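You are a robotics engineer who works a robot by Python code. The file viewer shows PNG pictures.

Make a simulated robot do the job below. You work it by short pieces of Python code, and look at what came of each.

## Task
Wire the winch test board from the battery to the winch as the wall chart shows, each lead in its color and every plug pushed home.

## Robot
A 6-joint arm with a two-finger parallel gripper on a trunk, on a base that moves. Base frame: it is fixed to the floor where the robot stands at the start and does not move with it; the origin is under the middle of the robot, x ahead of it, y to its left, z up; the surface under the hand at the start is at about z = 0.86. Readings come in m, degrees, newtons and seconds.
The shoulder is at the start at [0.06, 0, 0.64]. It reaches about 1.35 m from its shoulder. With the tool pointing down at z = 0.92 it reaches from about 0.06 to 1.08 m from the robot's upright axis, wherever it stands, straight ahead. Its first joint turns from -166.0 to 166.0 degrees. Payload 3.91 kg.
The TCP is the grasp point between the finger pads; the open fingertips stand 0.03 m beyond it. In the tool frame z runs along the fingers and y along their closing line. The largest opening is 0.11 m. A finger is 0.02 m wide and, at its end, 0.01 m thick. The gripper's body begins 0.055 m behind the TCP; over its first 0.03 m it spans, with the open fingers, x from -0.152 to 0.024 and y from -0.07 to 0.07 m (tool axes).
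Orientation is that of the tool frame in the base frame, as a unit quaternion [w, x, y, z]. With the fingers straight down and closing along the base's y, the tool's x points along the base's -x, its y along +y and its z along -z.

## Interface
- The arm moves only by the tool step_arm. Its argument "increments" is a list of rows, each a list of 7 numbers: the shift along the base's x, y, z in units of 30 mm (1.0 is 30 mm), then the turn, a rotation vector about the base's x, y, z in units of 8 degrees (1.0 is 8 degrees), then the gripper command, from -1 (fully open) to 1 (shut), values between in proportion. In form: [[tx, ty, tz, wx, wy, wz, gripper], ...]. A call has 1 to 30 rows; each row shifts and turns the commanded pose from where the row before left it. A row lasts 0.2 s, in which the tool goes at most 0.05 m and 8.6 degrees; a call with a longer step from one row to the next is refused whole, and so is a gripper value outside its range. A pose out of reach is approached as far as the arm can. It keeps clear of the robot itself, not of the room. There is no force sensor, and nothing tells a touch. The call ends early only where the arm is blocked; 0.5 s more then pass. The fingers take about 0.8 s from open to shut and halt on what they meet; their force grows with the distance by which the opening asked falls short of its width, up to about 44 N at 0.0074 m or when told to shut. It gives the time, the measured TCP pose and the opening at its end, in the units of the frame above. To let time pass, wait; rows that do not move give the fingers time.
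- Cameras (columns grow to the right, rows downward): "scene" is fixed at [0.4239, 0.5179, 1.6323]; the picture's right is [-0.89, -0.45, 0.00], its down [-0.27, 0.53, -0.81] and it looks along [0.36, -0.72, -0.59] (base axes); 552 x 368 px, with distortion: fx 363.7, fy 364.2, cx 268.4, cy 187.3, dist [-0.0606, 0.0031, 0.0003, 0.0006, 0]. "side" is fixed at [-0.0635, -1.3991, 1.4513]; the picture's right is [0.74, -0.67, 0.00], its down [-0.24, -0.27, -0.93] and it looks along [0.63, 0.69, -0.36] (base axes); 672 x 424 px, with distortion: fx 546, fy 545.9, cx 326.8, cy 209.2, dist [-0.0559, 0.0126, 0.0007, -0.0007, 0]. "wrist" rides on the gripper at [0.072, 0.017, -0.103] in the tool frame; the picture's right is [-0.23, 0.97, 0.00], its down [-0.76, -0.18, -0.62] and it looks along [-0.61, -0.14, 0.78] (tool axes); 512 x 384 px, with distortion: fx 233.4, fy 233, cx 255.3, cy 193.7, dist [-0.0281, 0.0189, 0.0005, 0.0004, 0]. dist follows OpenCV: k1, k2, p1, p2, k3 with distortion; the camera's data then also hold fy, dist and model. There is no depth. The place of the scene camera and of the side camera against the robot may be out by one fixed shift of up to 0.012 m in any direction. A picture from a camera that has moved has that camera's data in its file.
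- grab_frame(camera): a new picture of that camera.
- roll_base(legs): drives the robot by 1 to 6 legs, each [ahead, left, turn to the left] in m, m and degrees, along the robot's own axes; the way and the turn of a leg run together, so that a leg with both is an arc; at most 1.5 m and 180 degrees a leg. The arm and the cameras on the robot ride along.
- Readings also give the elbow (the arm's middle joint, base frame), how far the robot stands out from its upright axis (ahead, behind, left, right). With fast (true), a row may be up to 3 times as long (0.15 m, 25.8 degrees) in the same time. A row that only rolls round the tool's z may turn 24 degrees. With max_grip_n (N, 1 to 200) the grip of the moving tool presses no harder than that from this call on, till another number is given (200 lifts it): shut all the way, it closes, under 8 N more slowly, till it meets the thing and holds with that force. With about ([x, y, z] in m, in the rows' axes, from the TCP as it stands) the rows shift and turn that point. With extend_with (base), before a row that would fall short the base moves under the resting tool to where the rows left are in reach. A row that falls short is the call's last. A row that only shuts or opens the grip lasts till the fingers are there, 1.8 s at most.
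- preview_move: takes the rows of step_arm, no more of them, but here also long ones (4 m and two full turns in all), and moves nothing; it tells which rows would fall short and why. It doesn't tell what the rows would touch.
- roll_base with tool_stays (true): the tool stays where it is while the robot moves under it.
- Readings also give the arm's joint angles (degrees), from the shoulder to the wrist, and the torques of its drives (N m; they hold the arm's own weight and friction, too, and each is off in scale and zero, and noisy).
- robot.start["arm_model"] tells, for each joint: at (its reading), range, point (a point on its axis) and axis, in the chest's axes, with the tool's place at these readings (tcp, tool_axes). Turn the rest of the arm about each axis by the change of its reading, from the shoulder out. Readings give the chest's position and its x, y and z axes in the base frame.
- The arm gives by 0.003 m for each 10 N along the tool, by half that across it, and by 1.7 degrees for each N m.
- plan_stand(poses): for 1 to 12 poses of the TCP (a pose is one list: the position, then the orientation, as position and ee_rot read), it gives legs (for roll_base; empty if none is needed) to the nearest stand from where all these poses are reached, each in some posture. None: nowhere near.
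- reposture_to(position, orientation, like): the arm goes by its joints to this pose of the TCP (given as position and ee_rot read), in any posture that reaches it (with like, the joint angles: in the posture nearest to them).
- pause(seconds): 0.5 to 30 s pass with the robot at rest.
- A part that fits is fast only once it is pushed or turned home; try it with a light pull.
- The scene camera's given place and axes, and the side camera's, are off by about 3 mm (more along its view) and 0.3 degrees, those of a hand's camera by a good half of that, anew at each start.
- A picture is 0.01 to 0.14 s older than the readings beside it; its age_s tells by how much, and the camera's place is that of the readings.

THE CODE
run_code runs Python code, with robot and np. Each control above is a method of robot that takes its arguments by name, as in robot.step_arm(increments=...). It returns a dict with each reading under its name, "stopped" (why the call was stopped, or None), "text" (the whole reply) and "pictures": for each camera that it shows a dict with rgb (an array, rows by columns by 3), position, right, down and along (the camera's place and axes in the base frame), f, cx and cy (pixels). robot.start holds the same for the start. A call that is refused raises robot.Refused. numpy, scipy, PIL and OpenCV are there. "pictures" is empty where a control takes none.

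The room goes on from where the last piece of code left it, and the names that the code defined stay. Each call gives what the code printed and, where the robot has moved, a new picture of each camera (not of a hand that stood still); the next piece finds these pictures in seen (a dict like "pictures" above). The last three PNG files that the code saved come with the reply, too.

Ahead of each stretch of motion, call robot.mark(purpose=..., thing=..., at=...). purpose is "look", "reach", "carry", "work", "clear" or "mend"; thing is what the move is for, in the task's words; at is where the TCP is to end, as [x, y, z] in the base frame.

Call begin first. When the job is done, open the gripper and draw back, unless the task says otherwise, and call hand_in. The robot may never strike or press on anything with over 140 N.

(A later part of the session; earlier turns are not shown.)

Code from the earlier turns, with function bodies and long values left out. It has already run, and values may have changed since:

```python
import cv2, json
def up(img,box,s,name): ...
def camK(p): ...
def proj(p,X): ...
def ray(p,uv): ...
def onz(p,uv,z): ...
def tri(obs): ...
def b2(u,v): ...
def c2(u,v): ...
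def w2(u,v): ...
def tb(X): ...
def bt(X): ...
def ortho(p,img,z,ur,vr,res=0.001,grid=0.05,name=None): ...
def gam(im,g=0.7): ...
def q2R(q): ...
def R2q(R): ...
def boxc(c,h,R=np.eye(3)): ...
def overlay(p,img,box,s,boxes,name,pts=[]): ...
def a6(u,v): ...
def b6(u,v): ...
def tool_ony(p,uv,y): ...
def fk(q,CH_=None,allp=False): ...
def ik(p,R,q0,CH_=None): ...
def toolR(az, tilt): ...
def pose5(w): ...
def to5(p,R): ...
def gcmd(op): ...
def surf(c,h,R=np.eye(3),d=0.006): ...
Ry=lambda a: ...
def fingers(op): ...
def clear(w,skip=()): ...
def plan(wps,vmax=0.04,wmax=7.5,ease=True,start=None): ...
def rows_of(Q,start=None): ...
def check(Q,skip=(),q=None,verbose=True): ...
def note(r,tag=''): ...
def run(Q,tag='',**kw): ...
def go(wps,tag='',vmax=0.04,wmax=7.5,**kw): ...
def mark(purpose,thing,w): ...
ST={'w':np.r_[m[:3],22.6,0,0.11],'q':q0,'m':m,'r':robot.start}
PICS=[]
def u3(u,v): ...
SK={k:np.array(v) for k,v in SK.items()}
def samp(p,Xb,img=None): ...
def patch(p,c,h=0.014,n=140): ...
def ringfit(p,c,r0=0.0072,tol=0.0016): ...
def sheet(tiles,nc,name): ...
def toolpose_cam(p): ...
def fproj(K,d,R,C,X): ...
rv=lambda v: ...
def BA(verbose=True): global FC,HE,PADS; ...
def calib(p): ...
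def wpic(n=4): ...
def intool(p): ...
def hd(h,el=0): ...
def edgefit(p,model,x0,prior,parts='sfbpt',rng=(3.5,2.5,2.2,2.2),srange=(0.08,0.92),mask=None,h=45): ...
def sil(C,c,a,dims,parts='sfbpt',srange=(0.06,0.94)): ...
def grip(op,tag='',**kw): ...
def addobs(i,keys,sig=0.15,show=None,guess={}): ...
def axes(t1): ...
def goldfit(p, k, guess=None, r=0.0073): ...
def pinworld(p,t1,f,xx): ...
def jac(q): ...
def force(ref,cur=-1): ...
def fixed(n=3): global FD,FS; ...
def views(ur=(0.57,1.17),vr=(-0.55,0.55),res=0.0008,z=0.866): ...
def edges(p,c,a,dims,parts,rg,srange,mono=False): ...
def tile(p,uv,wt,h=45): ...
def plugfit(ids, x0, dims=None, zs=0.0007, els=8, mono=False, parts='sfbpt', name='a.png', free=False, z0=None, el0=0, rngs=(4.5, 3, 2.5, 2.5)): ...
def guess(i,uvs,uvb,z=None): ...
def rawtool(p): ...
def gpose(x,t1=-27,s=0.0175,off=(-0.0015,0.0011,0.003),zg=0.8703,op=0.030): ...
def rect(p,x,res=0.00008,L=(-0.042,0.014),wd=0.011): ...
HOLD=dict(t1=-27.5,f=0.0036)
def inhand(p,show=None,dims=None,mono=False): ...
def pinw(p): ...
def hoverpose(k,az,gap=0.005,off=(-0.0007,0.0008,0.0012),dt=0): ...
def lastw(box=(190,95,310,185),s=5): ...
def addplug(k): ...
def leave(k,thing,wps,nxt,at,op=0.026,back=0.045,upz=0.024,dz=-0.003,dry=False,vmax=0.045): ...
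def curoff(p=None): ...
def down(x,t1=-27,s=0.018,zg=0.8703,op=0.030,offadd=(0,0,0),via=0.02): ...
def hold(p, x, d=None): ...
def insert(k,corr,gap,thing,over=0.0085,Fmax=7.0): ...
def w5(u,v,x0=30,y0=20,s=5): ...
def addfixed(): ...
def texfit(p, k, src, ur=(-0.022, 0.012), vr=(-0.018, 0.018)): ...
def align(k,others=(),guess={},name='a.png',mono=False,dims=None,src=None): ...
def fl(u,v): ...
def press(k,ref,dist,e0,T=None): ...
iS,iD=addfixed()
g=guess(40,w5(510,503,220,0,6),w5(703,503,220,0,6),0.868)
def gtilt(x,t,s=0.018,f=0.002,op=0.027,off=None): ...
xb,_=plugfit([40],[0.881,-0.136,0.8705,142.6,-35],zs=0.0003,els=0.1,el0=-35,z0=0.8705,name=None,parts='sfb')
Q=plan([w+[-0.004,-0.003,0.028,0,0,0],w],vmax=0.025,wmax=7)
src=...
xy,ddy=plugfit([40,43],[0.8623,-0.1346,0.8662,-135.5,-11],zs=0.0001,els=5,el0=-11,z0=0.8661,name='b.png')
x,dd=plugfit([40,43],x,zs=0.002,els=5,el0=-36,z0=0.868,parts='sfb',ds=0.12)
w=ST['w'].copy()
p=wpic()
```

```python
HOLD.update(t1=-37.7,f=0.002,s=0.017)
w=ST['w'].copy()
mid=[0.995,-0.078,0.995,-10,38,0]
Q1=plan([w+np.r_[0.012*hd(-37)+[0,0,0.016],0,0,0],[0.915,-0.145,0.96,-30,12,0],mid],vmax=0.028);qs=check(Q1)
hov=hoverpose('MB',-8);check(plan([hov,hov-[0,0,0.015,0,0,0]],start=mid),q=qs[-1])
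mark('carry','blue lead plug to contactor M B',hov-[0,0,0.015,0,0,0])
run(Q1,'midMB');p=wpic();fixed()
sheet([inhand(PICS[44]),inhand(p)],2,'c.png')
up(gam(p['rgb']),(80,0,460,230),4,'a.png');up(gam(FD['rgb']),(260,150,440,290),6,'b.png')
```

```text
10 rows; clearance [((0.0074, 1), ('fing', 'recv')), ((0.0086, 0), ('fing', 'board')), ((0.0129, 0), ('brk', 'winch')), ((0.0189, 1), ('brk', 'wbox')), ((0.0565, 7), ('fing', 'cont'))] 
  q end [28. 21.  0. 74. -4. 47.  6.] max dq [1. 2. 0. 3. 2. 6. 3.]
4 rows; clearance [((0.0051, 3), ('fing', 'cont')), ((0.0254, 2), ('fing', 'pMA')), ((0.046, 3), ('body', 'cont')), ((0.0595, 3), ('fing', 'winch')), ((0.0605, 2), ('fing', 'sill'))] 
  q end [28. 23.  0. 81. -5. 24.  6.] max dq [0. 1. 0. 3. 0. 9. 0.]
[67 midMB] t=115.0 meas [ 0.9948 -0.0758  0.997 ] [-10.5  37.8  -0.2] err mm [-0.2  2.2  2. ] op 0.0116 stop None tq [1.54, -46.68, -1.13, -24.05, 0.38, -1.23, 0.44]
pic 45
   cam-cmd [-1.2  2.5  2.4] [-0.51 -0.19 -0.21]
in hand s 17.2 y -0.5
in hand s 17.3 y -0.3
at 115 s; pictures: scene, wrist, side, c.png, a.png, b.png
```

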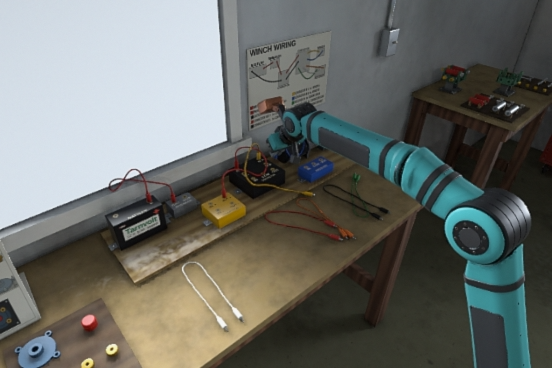

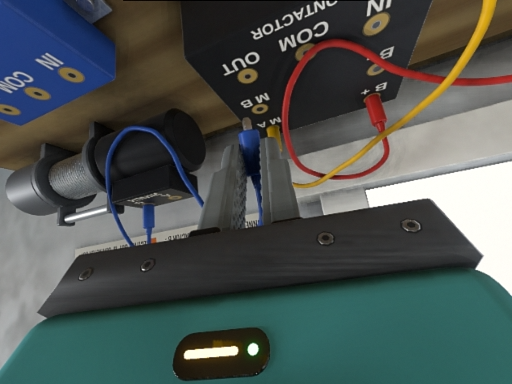

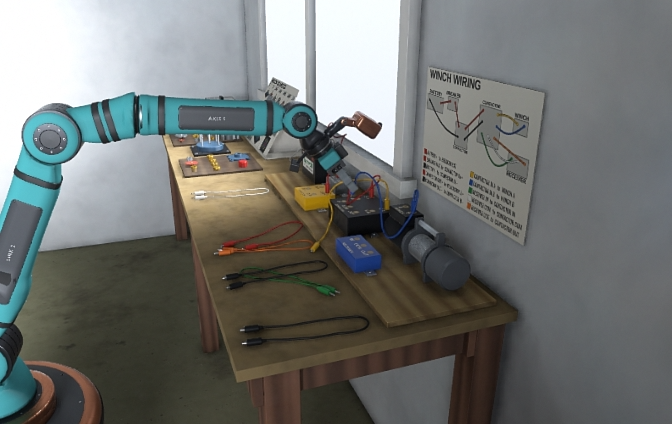

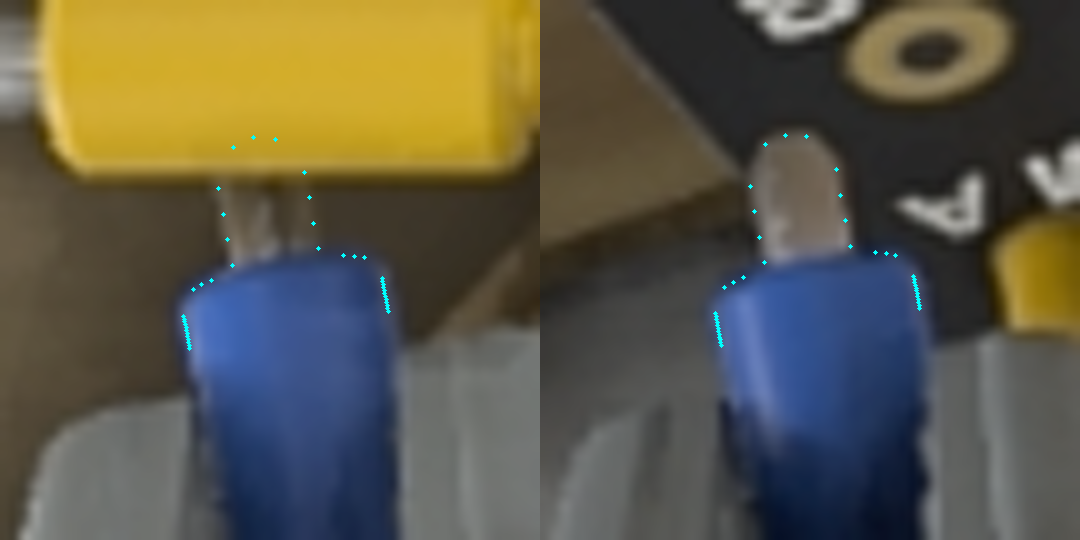

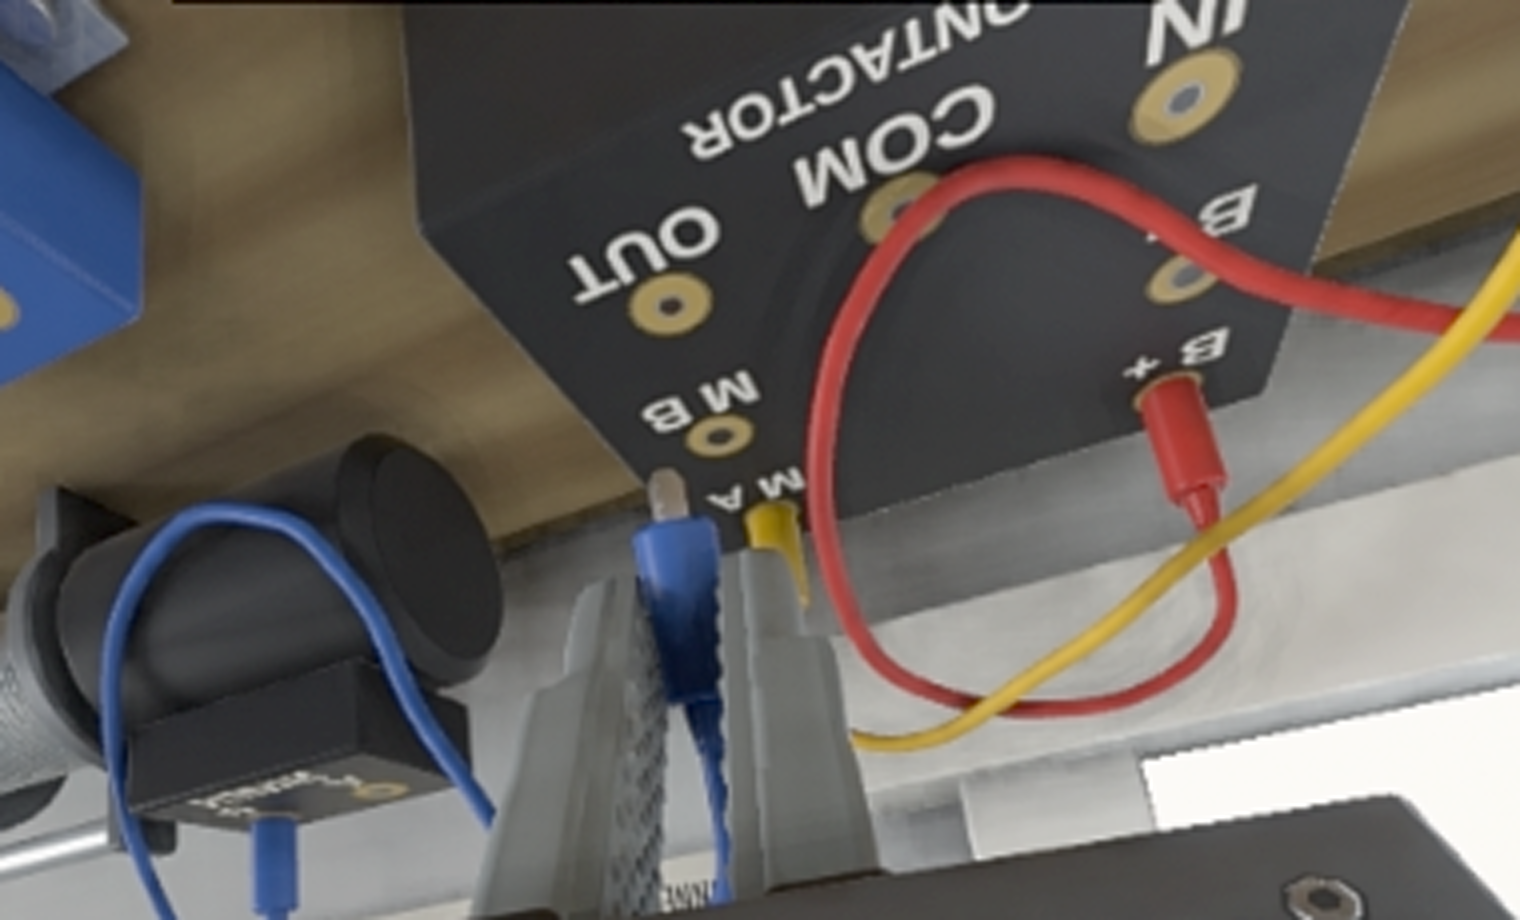

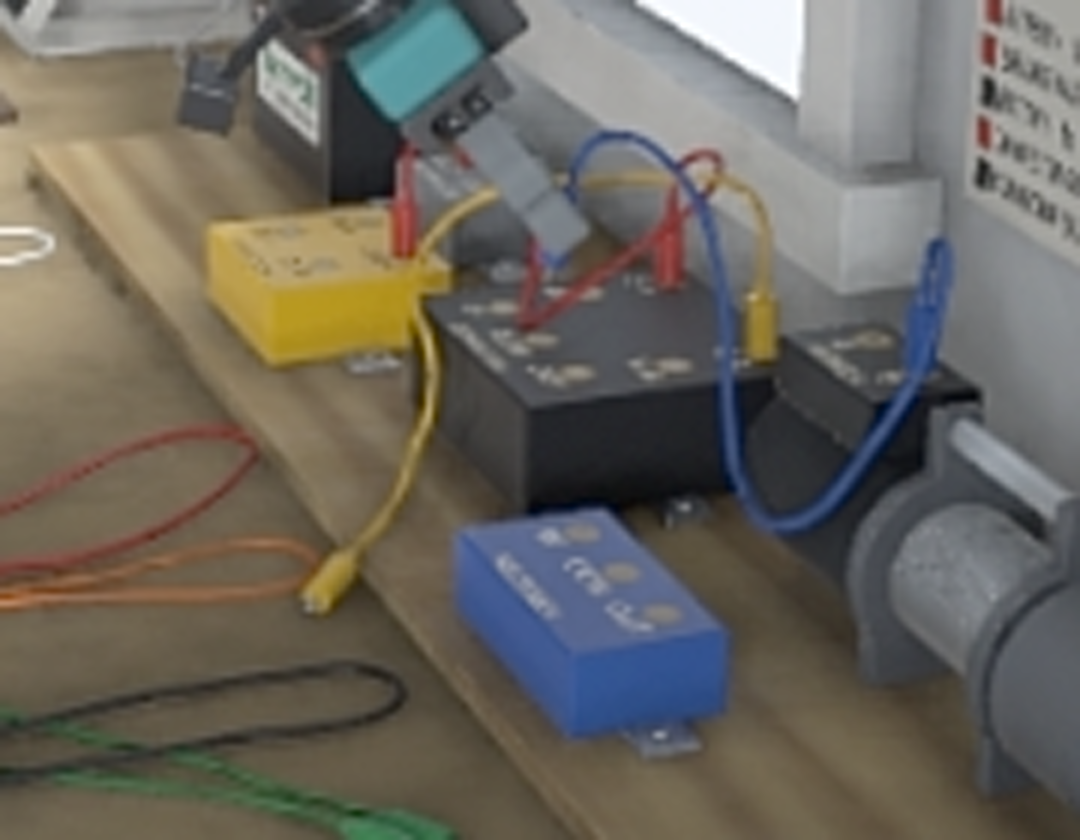

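```python
addobs(45,['MB','cOUT','cIN','rIN','rCOM'],show='b.png');BA(False);print(SK['MB'])
HOLD['t1']=-37;inhand(PICS[45])
az=-6
hov=hoverpose('MB',az,off=(-0.001,0.0012,0.002))
Q=plan([hov+np.r_[-0.012*hd(az)+[0,0,0.018],-1,-4,0],hov],vmax=0.022,wmax=5.5);check(Q)
run(Q,'hovMB');p=wpic();fixed()
d=align('MB',['cOUT'])
overlay(FD,gam(FD['rgb']),(345,185,405,230),16,[],'b.png',[bt(SK['MB']),bt(SK['MA']),bt(SK['MB']+d),bt(pinw(p)[0])])
```

```text
45 MB d mm [ 0.1 -0.   0. ] r 7.49 e 0.07
45 cOUT d mm [ 0.1 -0.   0. ] r 7.46 e 0.06
45 cIN d mm [0.1 0.2 0. ] r 7.38 e 0.08
45 rIN d mm [-0.1 -0.8  0. ] r 7.49 e 0.11
45 rCOM d mm [-0.2 -1.   0. ] r 7.53 e 0.11
[ 1.0484 -0.0801  0.9274]
in hand s 17.3 y -0.3
5 rows; clearance [((0.0195, 4), ('fing', 'cont')), ((0.0256, 4), ('fing', 'pMA')), ((0.0595, 4), ('body', 'cont')), ((0.0604, 4), ('fing', 'winch')), ((0.0642, 3), ('fing', 'sill'))] 
  q end [29. 23.  0. 80. -0. 24.  0.] max dq [0. 0. 0. 2. 1. 6. 2.]
[68 hovMB] t=116.5 meas [ 1.0458 -0.0801  0.9576] [-6.4 52.9 -0.1] err mm [-1.6  0.7  0.1] op 0.0116 stop None tq [-0.21, -46.62, -1.08, -24.1, 0.18, -1.25, 0.39]
pic 46
   cam-cmd [-2.1  0.7  0.3] [-0.29 -0.08 -0.08]
in hand s 17.2 y 0.1
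MB [245.2 111.3] [-0.1 -0.8]
cOUT [230.4  81. ] [-0.2 -1. ]
socket [ 1.0484 -0.0801  0.9274] tip-socket mm [-1.  -0.1  3.8] fwd -1.0 left -0.2 axis [-0.001 -0.001 -1.   ]
at 116 s; pictures: scene, wrist, side, a.png, b.png
```

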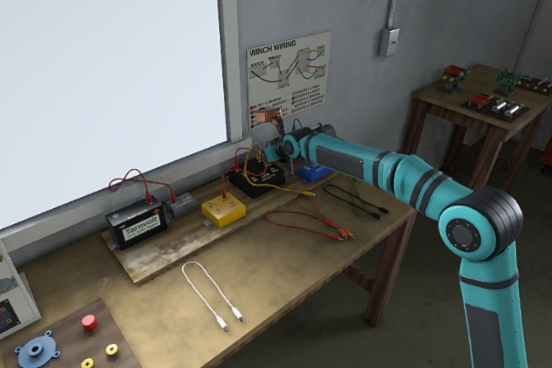

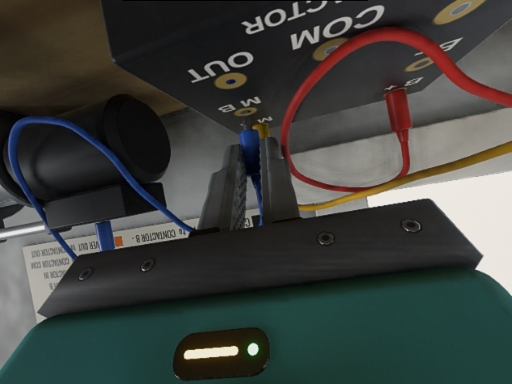

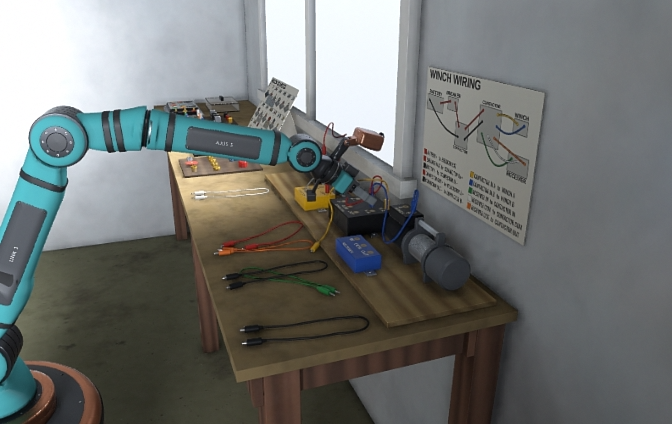

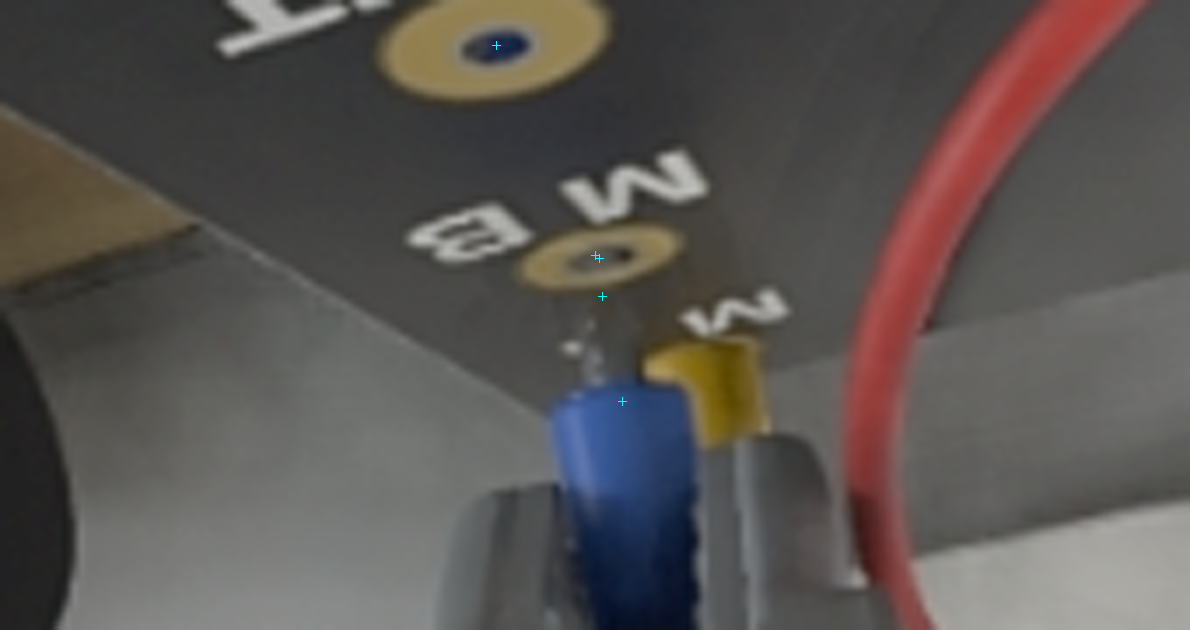

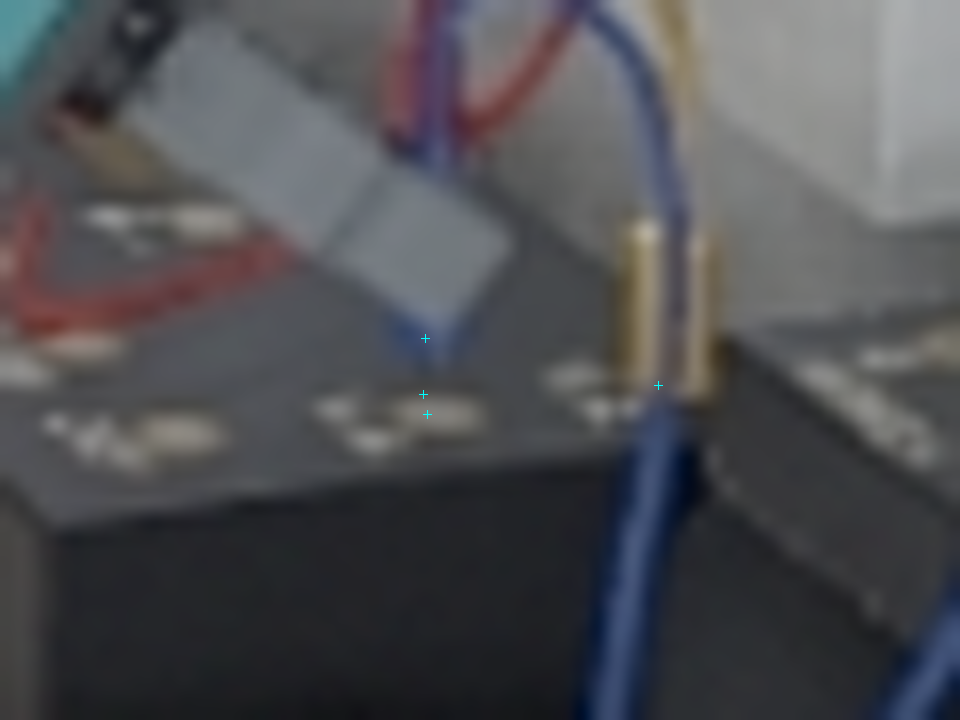

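```python
insert('MB',(0.0006,0.0),d[2],'blue plug into contactor M B')
```

```text
[69 enter MB] t=117.4 meas [ 1.047  -0.0785  0.9515] [-6.4 53.3 -0.1] err mm [-1.   2.3  2.8] op 0.0116 stop None tq [1.25, -44.26, -1.19, -22.14, 0.22, -0.54, 0.55]
   F [1.1 1.3 2.6] dz 2.5
[70 press MB] t=118.1 meas [ 1.0478 -0.078   0.9436] [-6.4 53.7 -0.1] err mm [-0.3  2.7  8.2] op 0.0116 stop None tq [0.18, -33.42, -0.91, -13.22, 0.37, 1.7, 0.42]
   F [ 2.6  0.1 14.1]
   shoulder gap by pose -1.0 mm
[71 pull MB] t=118.8 meas [ 1.048  -0.0801  0.9445] [-6.3 52.6 -0.1] err mm [-0.1  0.7 -1.4] op 0.0116 stop None tq [0.04, -51.16, -0.75, -27.41, 0.31, -2.65, 0.43]
   F [-1.4  0.3 -4.9] rose 0.9 mm
at 119 s; pictures: scene, wrist, side, a.png
```

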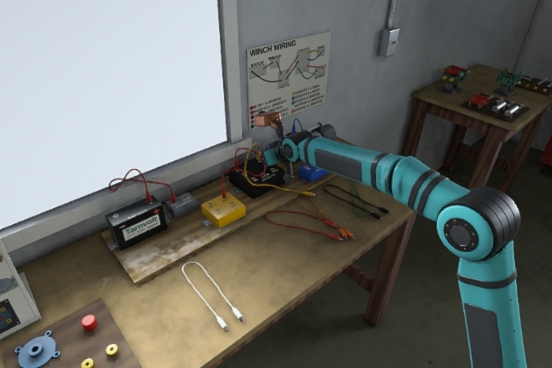

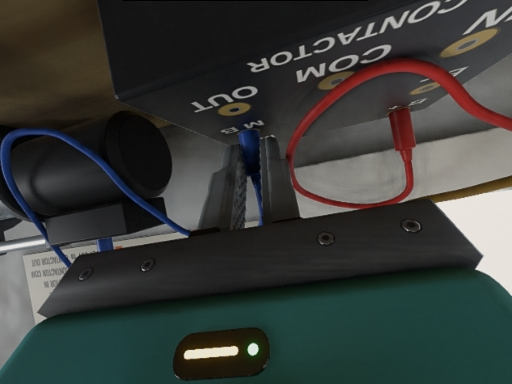

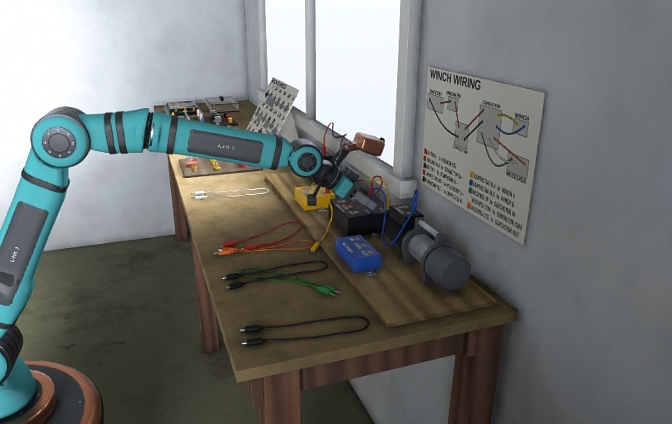

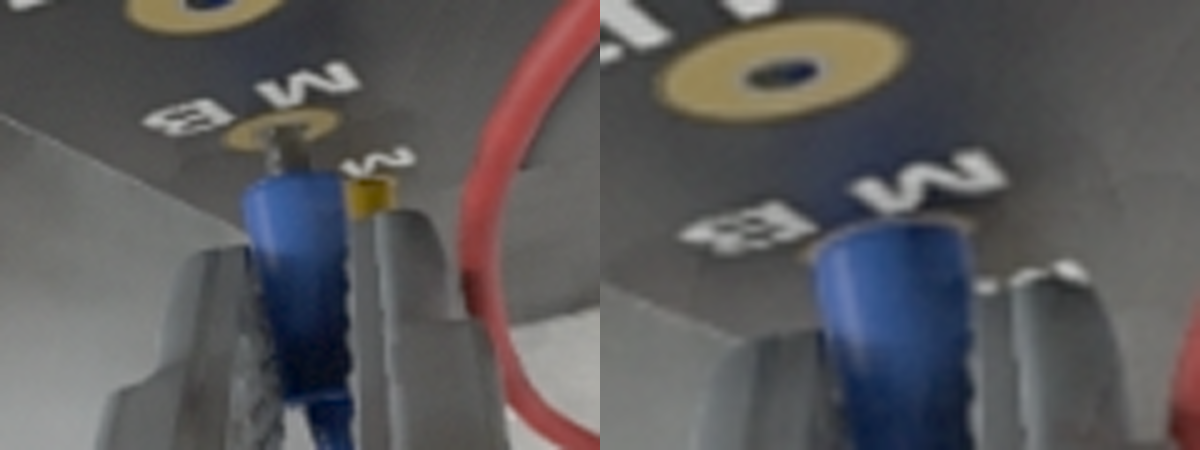

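```python
fixed()
T=[cv2.resize(gam(F['rgb'])[225:260,300:345],None,fx=12,fy=12,interpolation=cv2.INTER_CUBIC) for F in(PICS[iD],FD)]+[cv2.resize(gam(F['rgb'])[175:210,280:325],None,fx=12,fy=12,interpolation=cv2.INTER_CUBIC) for F in(PICS[iS],FS)]
sheet(T,2,'b.png')
xy=np.array([0.8627,-0.1349,0.8661,-136.2,-10])
w=gtilt(xy,-5,f=0.002,off=np.array([-0.0007,0.0015,0.0022]));print(w,clear(w+[0,0,0.002,0,0,0])[:4])
view=w+[-0.004,-0.004,0.05,0,6,0]
leave('MB','blue plug in contactor M B',[[0.935,-0.11,1.0,15,24,0.027],view],'yellow lead, second plug',w,dz=-0.0035,upz=0.035,back=0.04)
p=wpic()
x,dd=plugfit([len(PICS)-1],xy,zs=0.0003,els=0.2,el0=-10,z0=0.8661)
```

```text
[ 0.8759 -0.1244  0.869  43.8    -5.      0.027 ] [(-0.0061, 'fing', 'board'), (0.0051, 'fing', 'table'), (0.0108, 'brk', 'cont'), (0.0316, 'fing', 'recv')]
13 rows; clearance [((0.0061, 0), ('fing', 'pMB')), ((0.0174, 0), ('fing', 'cont')), ((0.0371, 12), ('fing', 'recv')), ((0.0386, 0), ('fing', 'pMA')), ((0.0421, 12), ('fing', 'board'))] 
  q end [ 33.  24.   0.  73.   1.  83. -55.] max dq [1. 3. 0. 3. 5. 9. 7.]
[72 open] t=119.7 meas [ 1.047  -0.0804  0.9433] [-6.4 53.1  0. ] err mm [-1.   0.4  0.9] op 0.0265 stop None tq [0.07, -46.22, -1.55, -23.87, 0.25, -1.24, 0.58]
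[73 view] t=122.9 meas [ 0.8699 -0.1279  0.9203] [43.6  1.3 -0. ] err mm [-2.1  0.4  1.3] op 0.0265 stop None tq [1.41, -46.03, -0.89, -23.96, 0.5, -0.05, 0.42]
pic 47
   cam-cmd [-1.7  0.1  1.4] [-0.19  0.21 -0.1 ]
plug [ 0.8634 -0.1349  0.8661] head -136.0 el -10.0 sd [0.5 0.5 0.3 0.3 0.2] dims [ 6.43 27.83  2.75  9.64] d [ 0.  -0.  -0.1] res 0.13
at 123 s; pictures: scene, wrist, side, b.png, a.png
```

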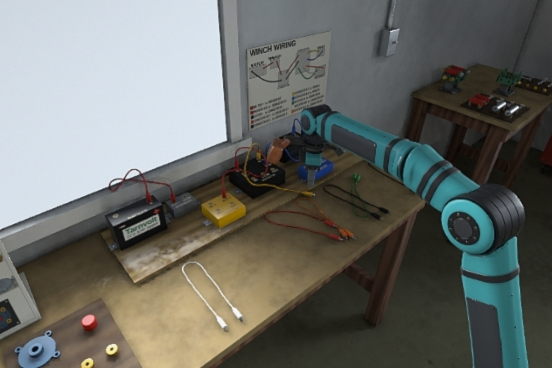

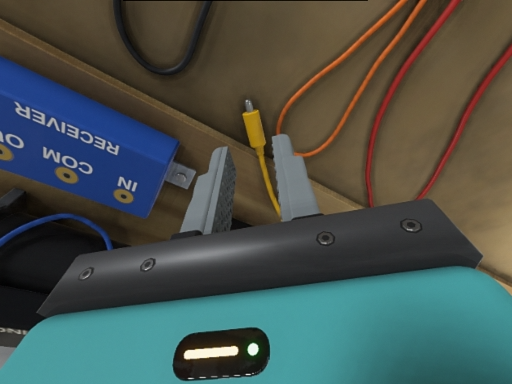

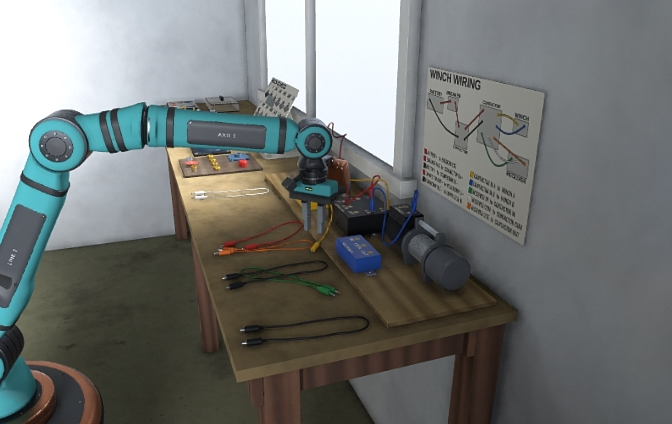

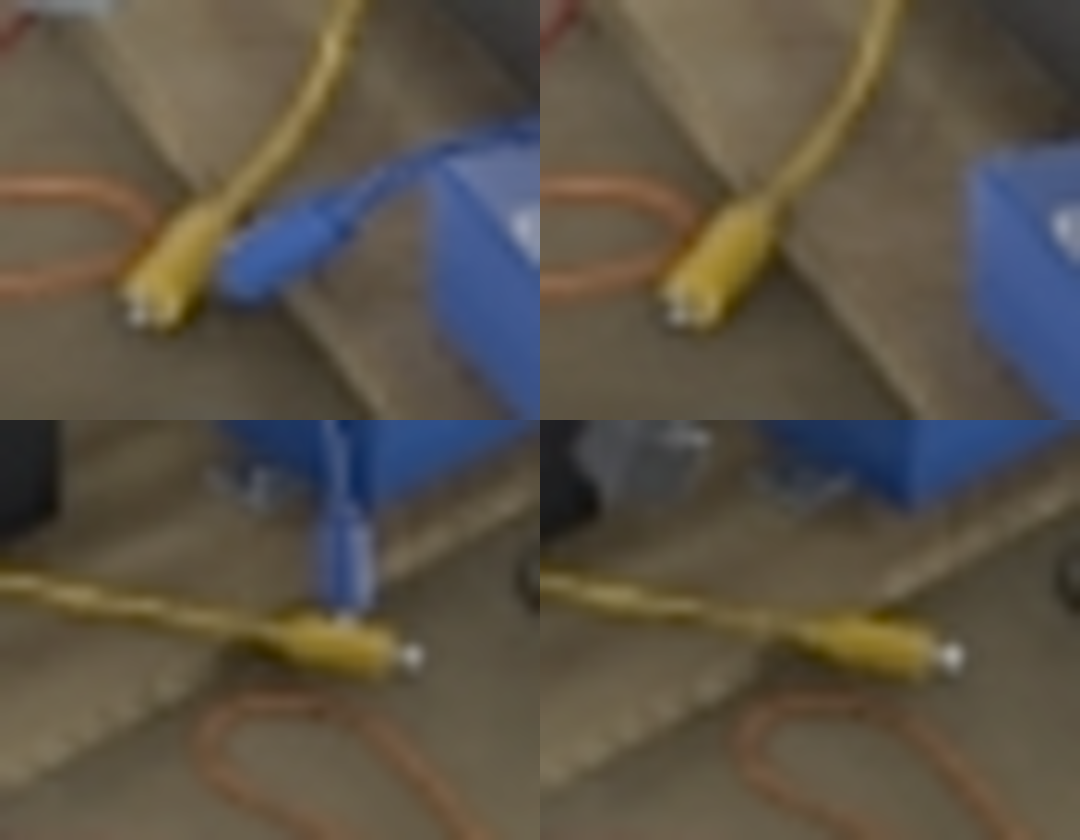

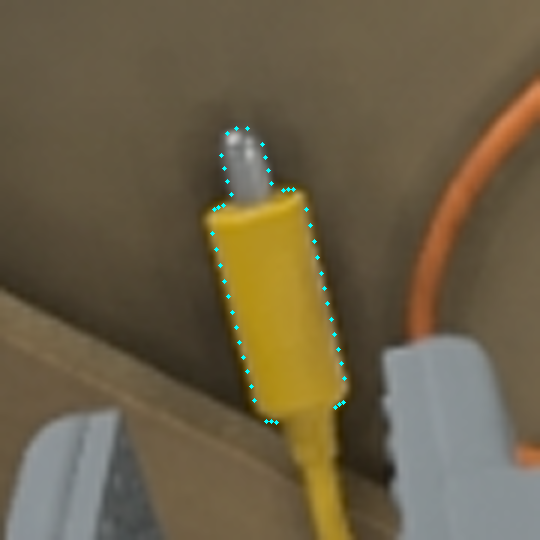

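```python
o1=ortho(PICS[47],gam(PICS[47]['rgb']),0.872,(0.845,0.92),(-0.17,-0.09),0.0001,grid=0.01)
o2=ortho(PICS[43],gam(PICS[43]['rgb']),0.872,(0.845,0.92),(-0.17,-0.09),0.0001,grid=0.01)
sheet([o1,o2],2,'a.png')
```

```text
at 123 s; pictures: a.png
```

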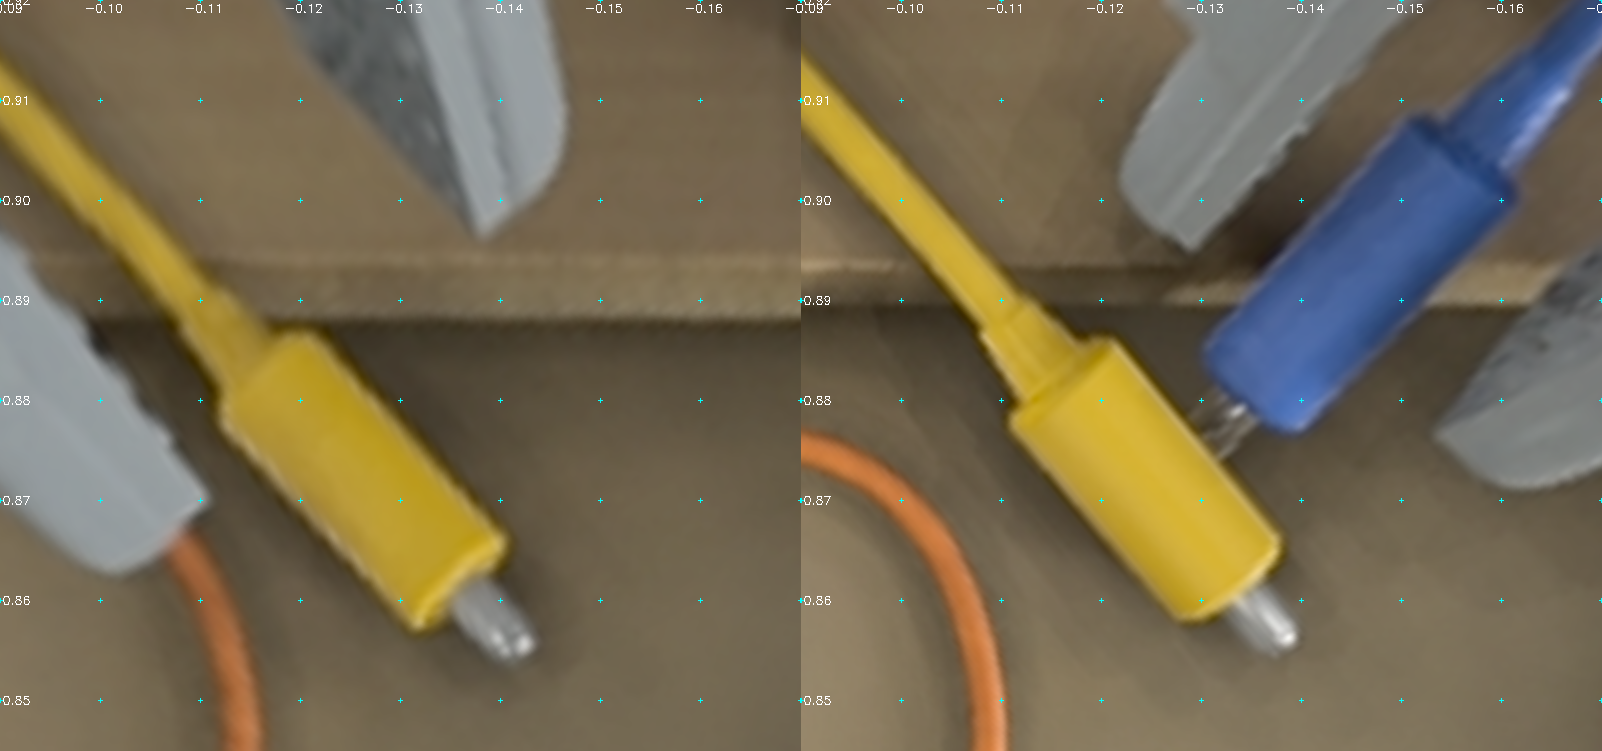

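```python
off=np.array([-0.0013,0.0008,0.0016])
w=np.r_[np.array([0.8728,-0.1228,0.8707])-off,38,-5,0.022]
Q=plan([w+[0.0015,-0.0005,0.014,0,0.5,0],w],vmax=0.018,wmax=5);check(Q)
run(Q,'at');p=wpic()
x,dd=plugfit([47,len(PICS)-1],x,zs=0.0003,els=1,el0=-10.3,z0=0.8661);hold(p,x,dd[1]*[1,1,0])
```

```text
5 rows; clearance [((-0.0025, 3), ('fing', 'board')), ((0.0032, 4), ('fing', 'table')), ((0.0089, 4), ('brk', 'cont')), ((0.0344, 4), ('brk', 'pMB')), ((0.0347, 2), ('fing', 'recv'))] 
  q end [ 32.  26.   0.  75.  -4.  83. -47.] max dq [1. 1. 0. 1. 2. 1. 4.]
[74 at] t=124.4 meas [ 0.8742 -0.1228  0.877 ] [37.9 -4.9 -0.9] err mm [0.1 0.8 7.9] op 0.0224 stop None tq [-1.35, -33.23, -1.71, -13.16, 1.2, -0.3, 0.38]
pic 48
   cam-cmd [0.1 0.4 7.8] [-0.06  0.14 -0.85]
plug [ 0.8633 -0.1349  0.866 ] head -135.7 el -10.6 sd [0.4 0.4 0.3 0.3 1. ] dims [ 6.33 27.76  2.74  9.5 ] d [ 0.1 -0.1  0.1 -0.1  0.1 -0.6] res 0.13
hold t1 -15.6 f 7.7 s 17.6 y -2.2 yaw -6.1
at 124 s; pictures: scene, wrist, side, a.png
```

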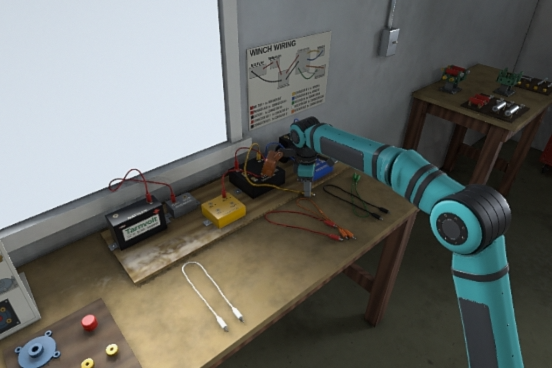

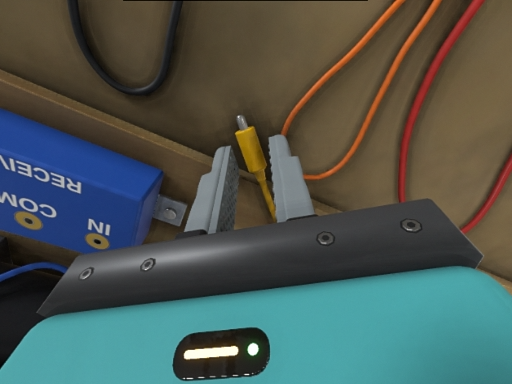

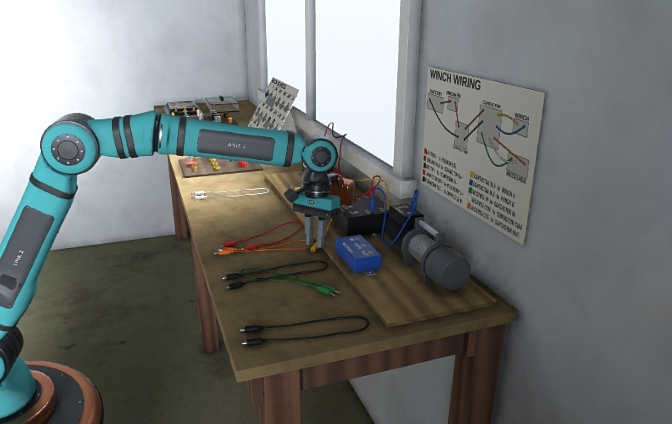

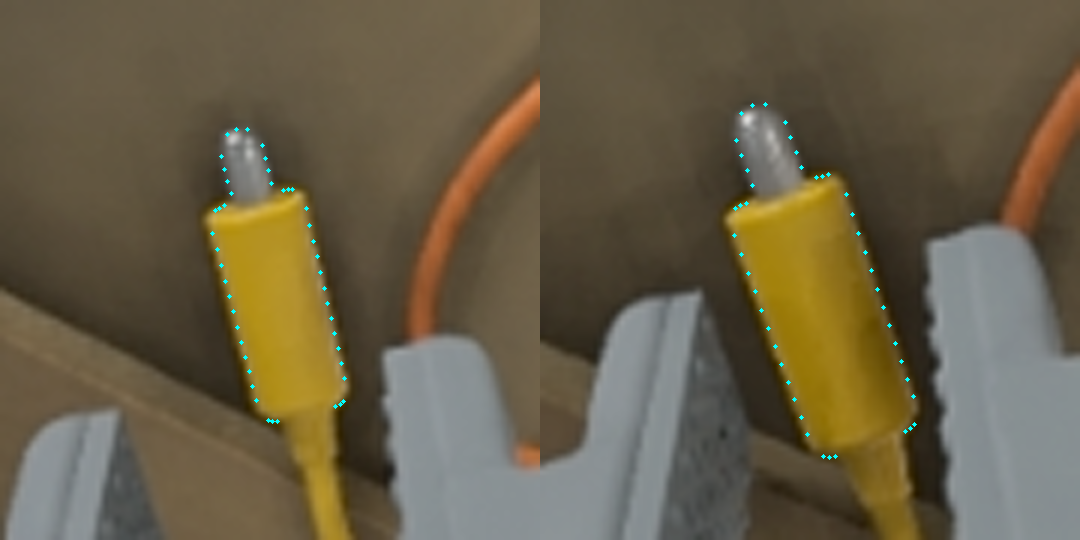

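```python
w=ST['w'].copy()
mark('mend','yellow lead, second plug',w+[-0.003,0.0012,0,0,0,0])
w1=w+[0,0,0.0075,0,0,0];w1[5]=0.0186;w2=w1+[-0.0034,0.0012,0,0,0,0];w3=w2-[0,0,0.004,0,0,0];w4=w2-[0,0,0.0072,0,0,0]
run(np.array([w1,w2,w2,w3,w4]),'at2');p=wpic();print(force(73))
x,dd=plugfit([len(PICS)-1],x+[-0.001,0.001,0,0,0],zs=0.0003,els=0.5,el0=-10,z0=0.8661,parts='fpt');hold(p,x)
```

```text
[75 at2] t=125.9 meas [ 0.8708 -0.1203  0.87  ] [37.9 -5.  -0.4] err mm [0.1 2.1 0.6] op 0.0184 stop None tq [1.04, -48.7, -1.33, -23.25, 0.45, -0.12, 0.57]
pic 49
   cam-cmd [-0.1  1.7  1.8] [-0.11 -0.02 -0.31]
[ 1.9 -0.6 -1.8]
plug [ 0.8614 -0.1318  0.8661] head -135.8 el -10.0 sd [0.6 0.5 0.3 1.  0.5] dims [ 6.44 28.    2.8   9.56] d [-0.  0. -0.] res 0.06
hold t1 -15.1 f 2.6 s 14.7 y -3.2 yaw -6.1
at 126 s; pictures: scene, wrist, side, a.png
```

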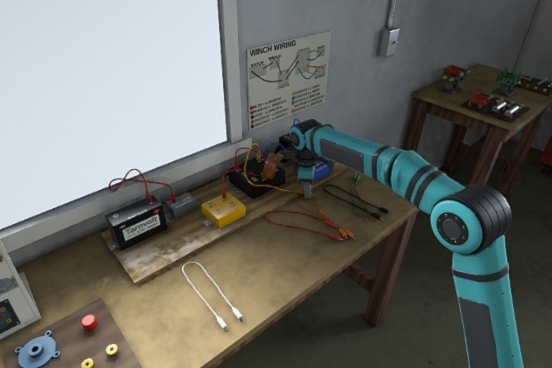

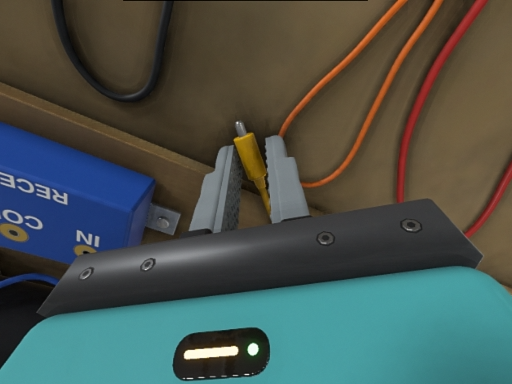

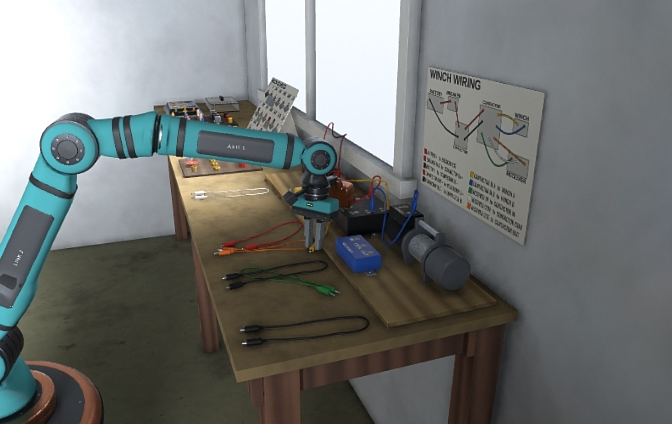

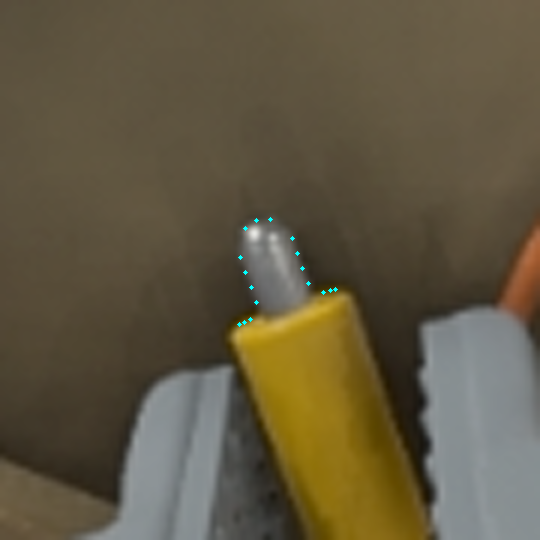

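```python
mark('reach','yellow lead, second plug',ST['w'])
grip(0,'close');p=wpic();HOLD.update(t1=-14.8,f=0.0027);sheet([inhand(p)],1,'a.png')
for az in(12,20,-32):
    hov=hoverpose('wA',az);mid=np.r_[hov[:3]-0.065*hd(az)+[0,0,0.045],az,52,0]
    Q1=plan([[0.868,-0.125,0.93,36,-3,0],[0.915,-0.17,1.04,(36+az)/2,25,0],mid],vmax=0.032);qs=check(Q1)
    check(plan([hov+[0,0,0.02,0,0,0],hov,hov-[0,0,0.015,0,0,0]],start=mid,wmax=5),q=qs[-1])
```

```text
[76 close] t=126.4 meas [ 0.8692 -0.121   0.8706] [37.9 -5.  -0.4] err mm [-1.5  1.4  1.2] op 0.0112 stop None tq [1.13, -48.7, -0.56, -23.57, 0.41, -0.09, 0.5]
pic 50
   cam-cmd [-1.7  1.8  1.3] [-0.07  0.   -0.24]
in hand s 15.0 y -0.1
12 rows; clearance [((0.0082, 0), ('fing', 'board')), ((0.0178, 0), ('fing', 'table')), ((0.0237, 0), ('brk', 'cont')), ((0.0415, 0), ('brk', 'pMB')), ((0.0488, 1), ('fing', 'recv'))] 
  q end [ 42.  24.   0.  68.  35.  47. -46.] max dq [2. 1. 0. 3. 5. 7. 1.]
7 rows; clearance [((0.0041, 6), ('fing', 'wbox')), ((0.0108, 6), ('fing', 'pwB')), ((0.0211, 6), ('cam', 'recv')), ((0.0281, 6), ('fing', 'winch')), ((0.0739, 4), ('fing', 'wbar'))] 
  q end [ 41.  27.   0.  78.  86.  30. -94.] max dq [ 0.  1.  0.  3. 12.  4. 12.]
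12 rows; clearance [((0.0081, 0), ('fing', 'board')), ((0.0176, 0), ('fing', 'table')), ((0.0236, 0), ('brk', 'cont')), ((0.0413, 0), ('brk', 'pMB')), ((0.0488, 1), ('fing', 'recv'))] 
  q end [ 44.  26.   0.  64.  40.  54. -55.] max dq [2. 1. 0. 3. 6. 6. 2.]
7 rows; clearance [((0.0041, 6), ('fing', 'wbox')), ((0.0071, 6), ('fing', 'pwB')), ((0.0211, 6), ('cam', 'recv')), ((0.0281, 6), ('fing', 'winch')), ((0.0438, 5), ('body', 'wbar'))] 
  q end [ 43.  29.   0.  75.  83.  39. -94.] max dq [ 0.  1.  0.  3. 10.  3.  9.]
16 rows; clearance [((0.0076, 0), ('fing', 'board')), ((0.0172, 0), ('fing', 'table')), ((0.0232, 0), ('brk', 'cont')), ((0.0415, 0), ('brk', 'pMB')), ((0.0488, 1), ('fing', 'recv'))] 
  q end [ 29.  23.   0.  69. -30.  43.  39.] max dq [ 2.  1.  0.  2.  9.  6. 11.]
7 rows; clearance [((0.0041, 6), ('fing', 'wbox')), ((0.0103, 6), ('cam', 'cont')), ((0.0163, 6), ('fing', 'pwB')), ((0.0281, 6), ('fing', 'winch')), ((0.0793, 3), ('fing', 'sill'))] 
  q end [ 30.  26.   0.  79. -88.  24.  95.] max dq [ 0.  1.  0.  3. 15.  5. 14.]
at 127 s; pictures: scene, wrist, side, a.png
```

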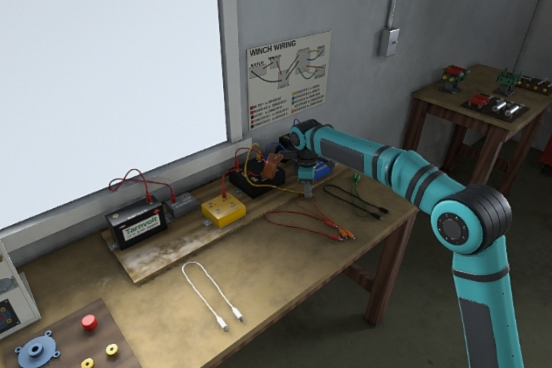

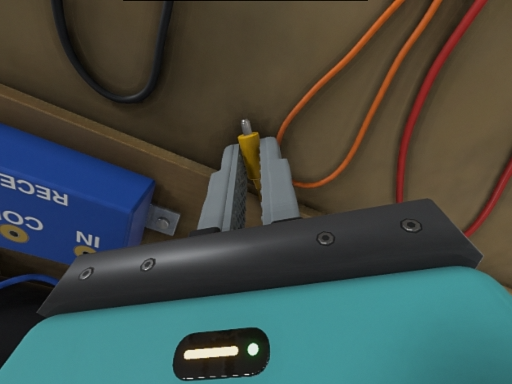

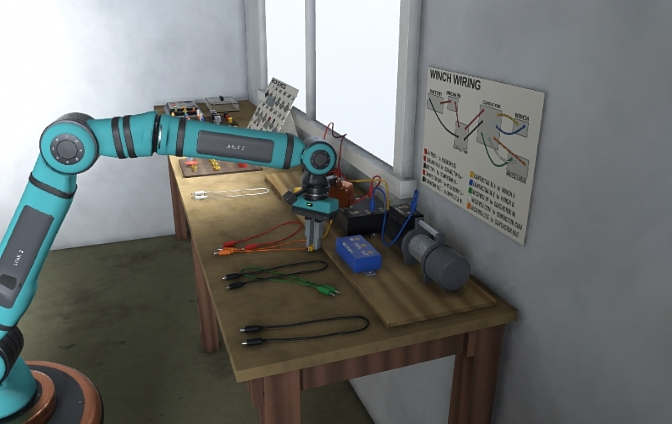

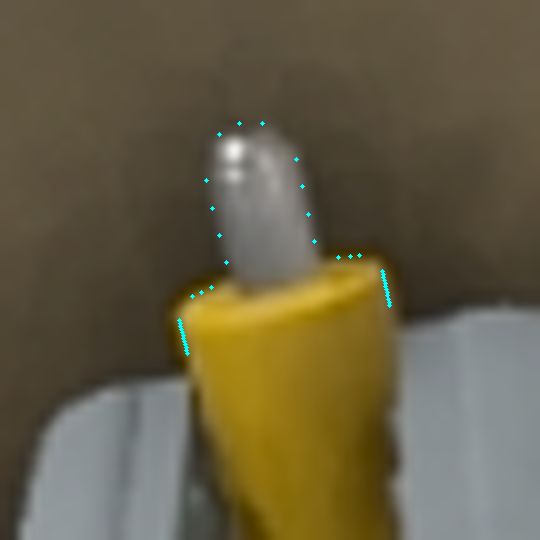

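```python
HOLD['t1']=-14.3;az=10
hov=hoverpose('wA',az);mid=np.r_[hov[:3]-0.06*hd(az)+[0,0,0.05],az,54,0]
Q1=plan([[0.866,-0.125,0.93,36,-3,0],[0.915,-0.17,1.045,24,25,0],mid],vmax=0.032);qs=check(Q1)
mark('carry','yellow lead plug to winch A',hov-[0,0,0.015,0,0,0])
run(Q1,'midwA');p=wpic();fixed()
up(gam(p['rgb']),(80,0,460,230),4,'a.png');up(gam(FD['rgb']),(290,130,450,280),6,'b.png')
```

```text
13 rows; clearance [((0.0083, 0), ('fing', 'board')), ((0.0169, 0), ('fing', 'table')), ((0.0229, 0), ('brk', 'cont')), ((0.0421, 0), ('brk', 'pMB')), ((0.0496, 1), ('fing', 'recv'))] 
  q end [ 42.  23.   0.  69.  35.  43. -45.] max dq [2. 1. 0. 2. 4. 7. 1.]
[77 midwA] t=129.7 meas [ 1.0174 -0.2137  1.06  ] [ 9.9 54.   0.1] err mm [-1.   2.9  1. ] op 0.0112 stop None tq [0.38, -47.43, -1.28, -24.14, 0.92, -0.95, 0.37]
pic 51
   cam-cmd [-0.8  2.5  1.5] [-0.13  0.01  0.16]
at 130 s; pictures: scene, wrist, side, a.png, b.png
```

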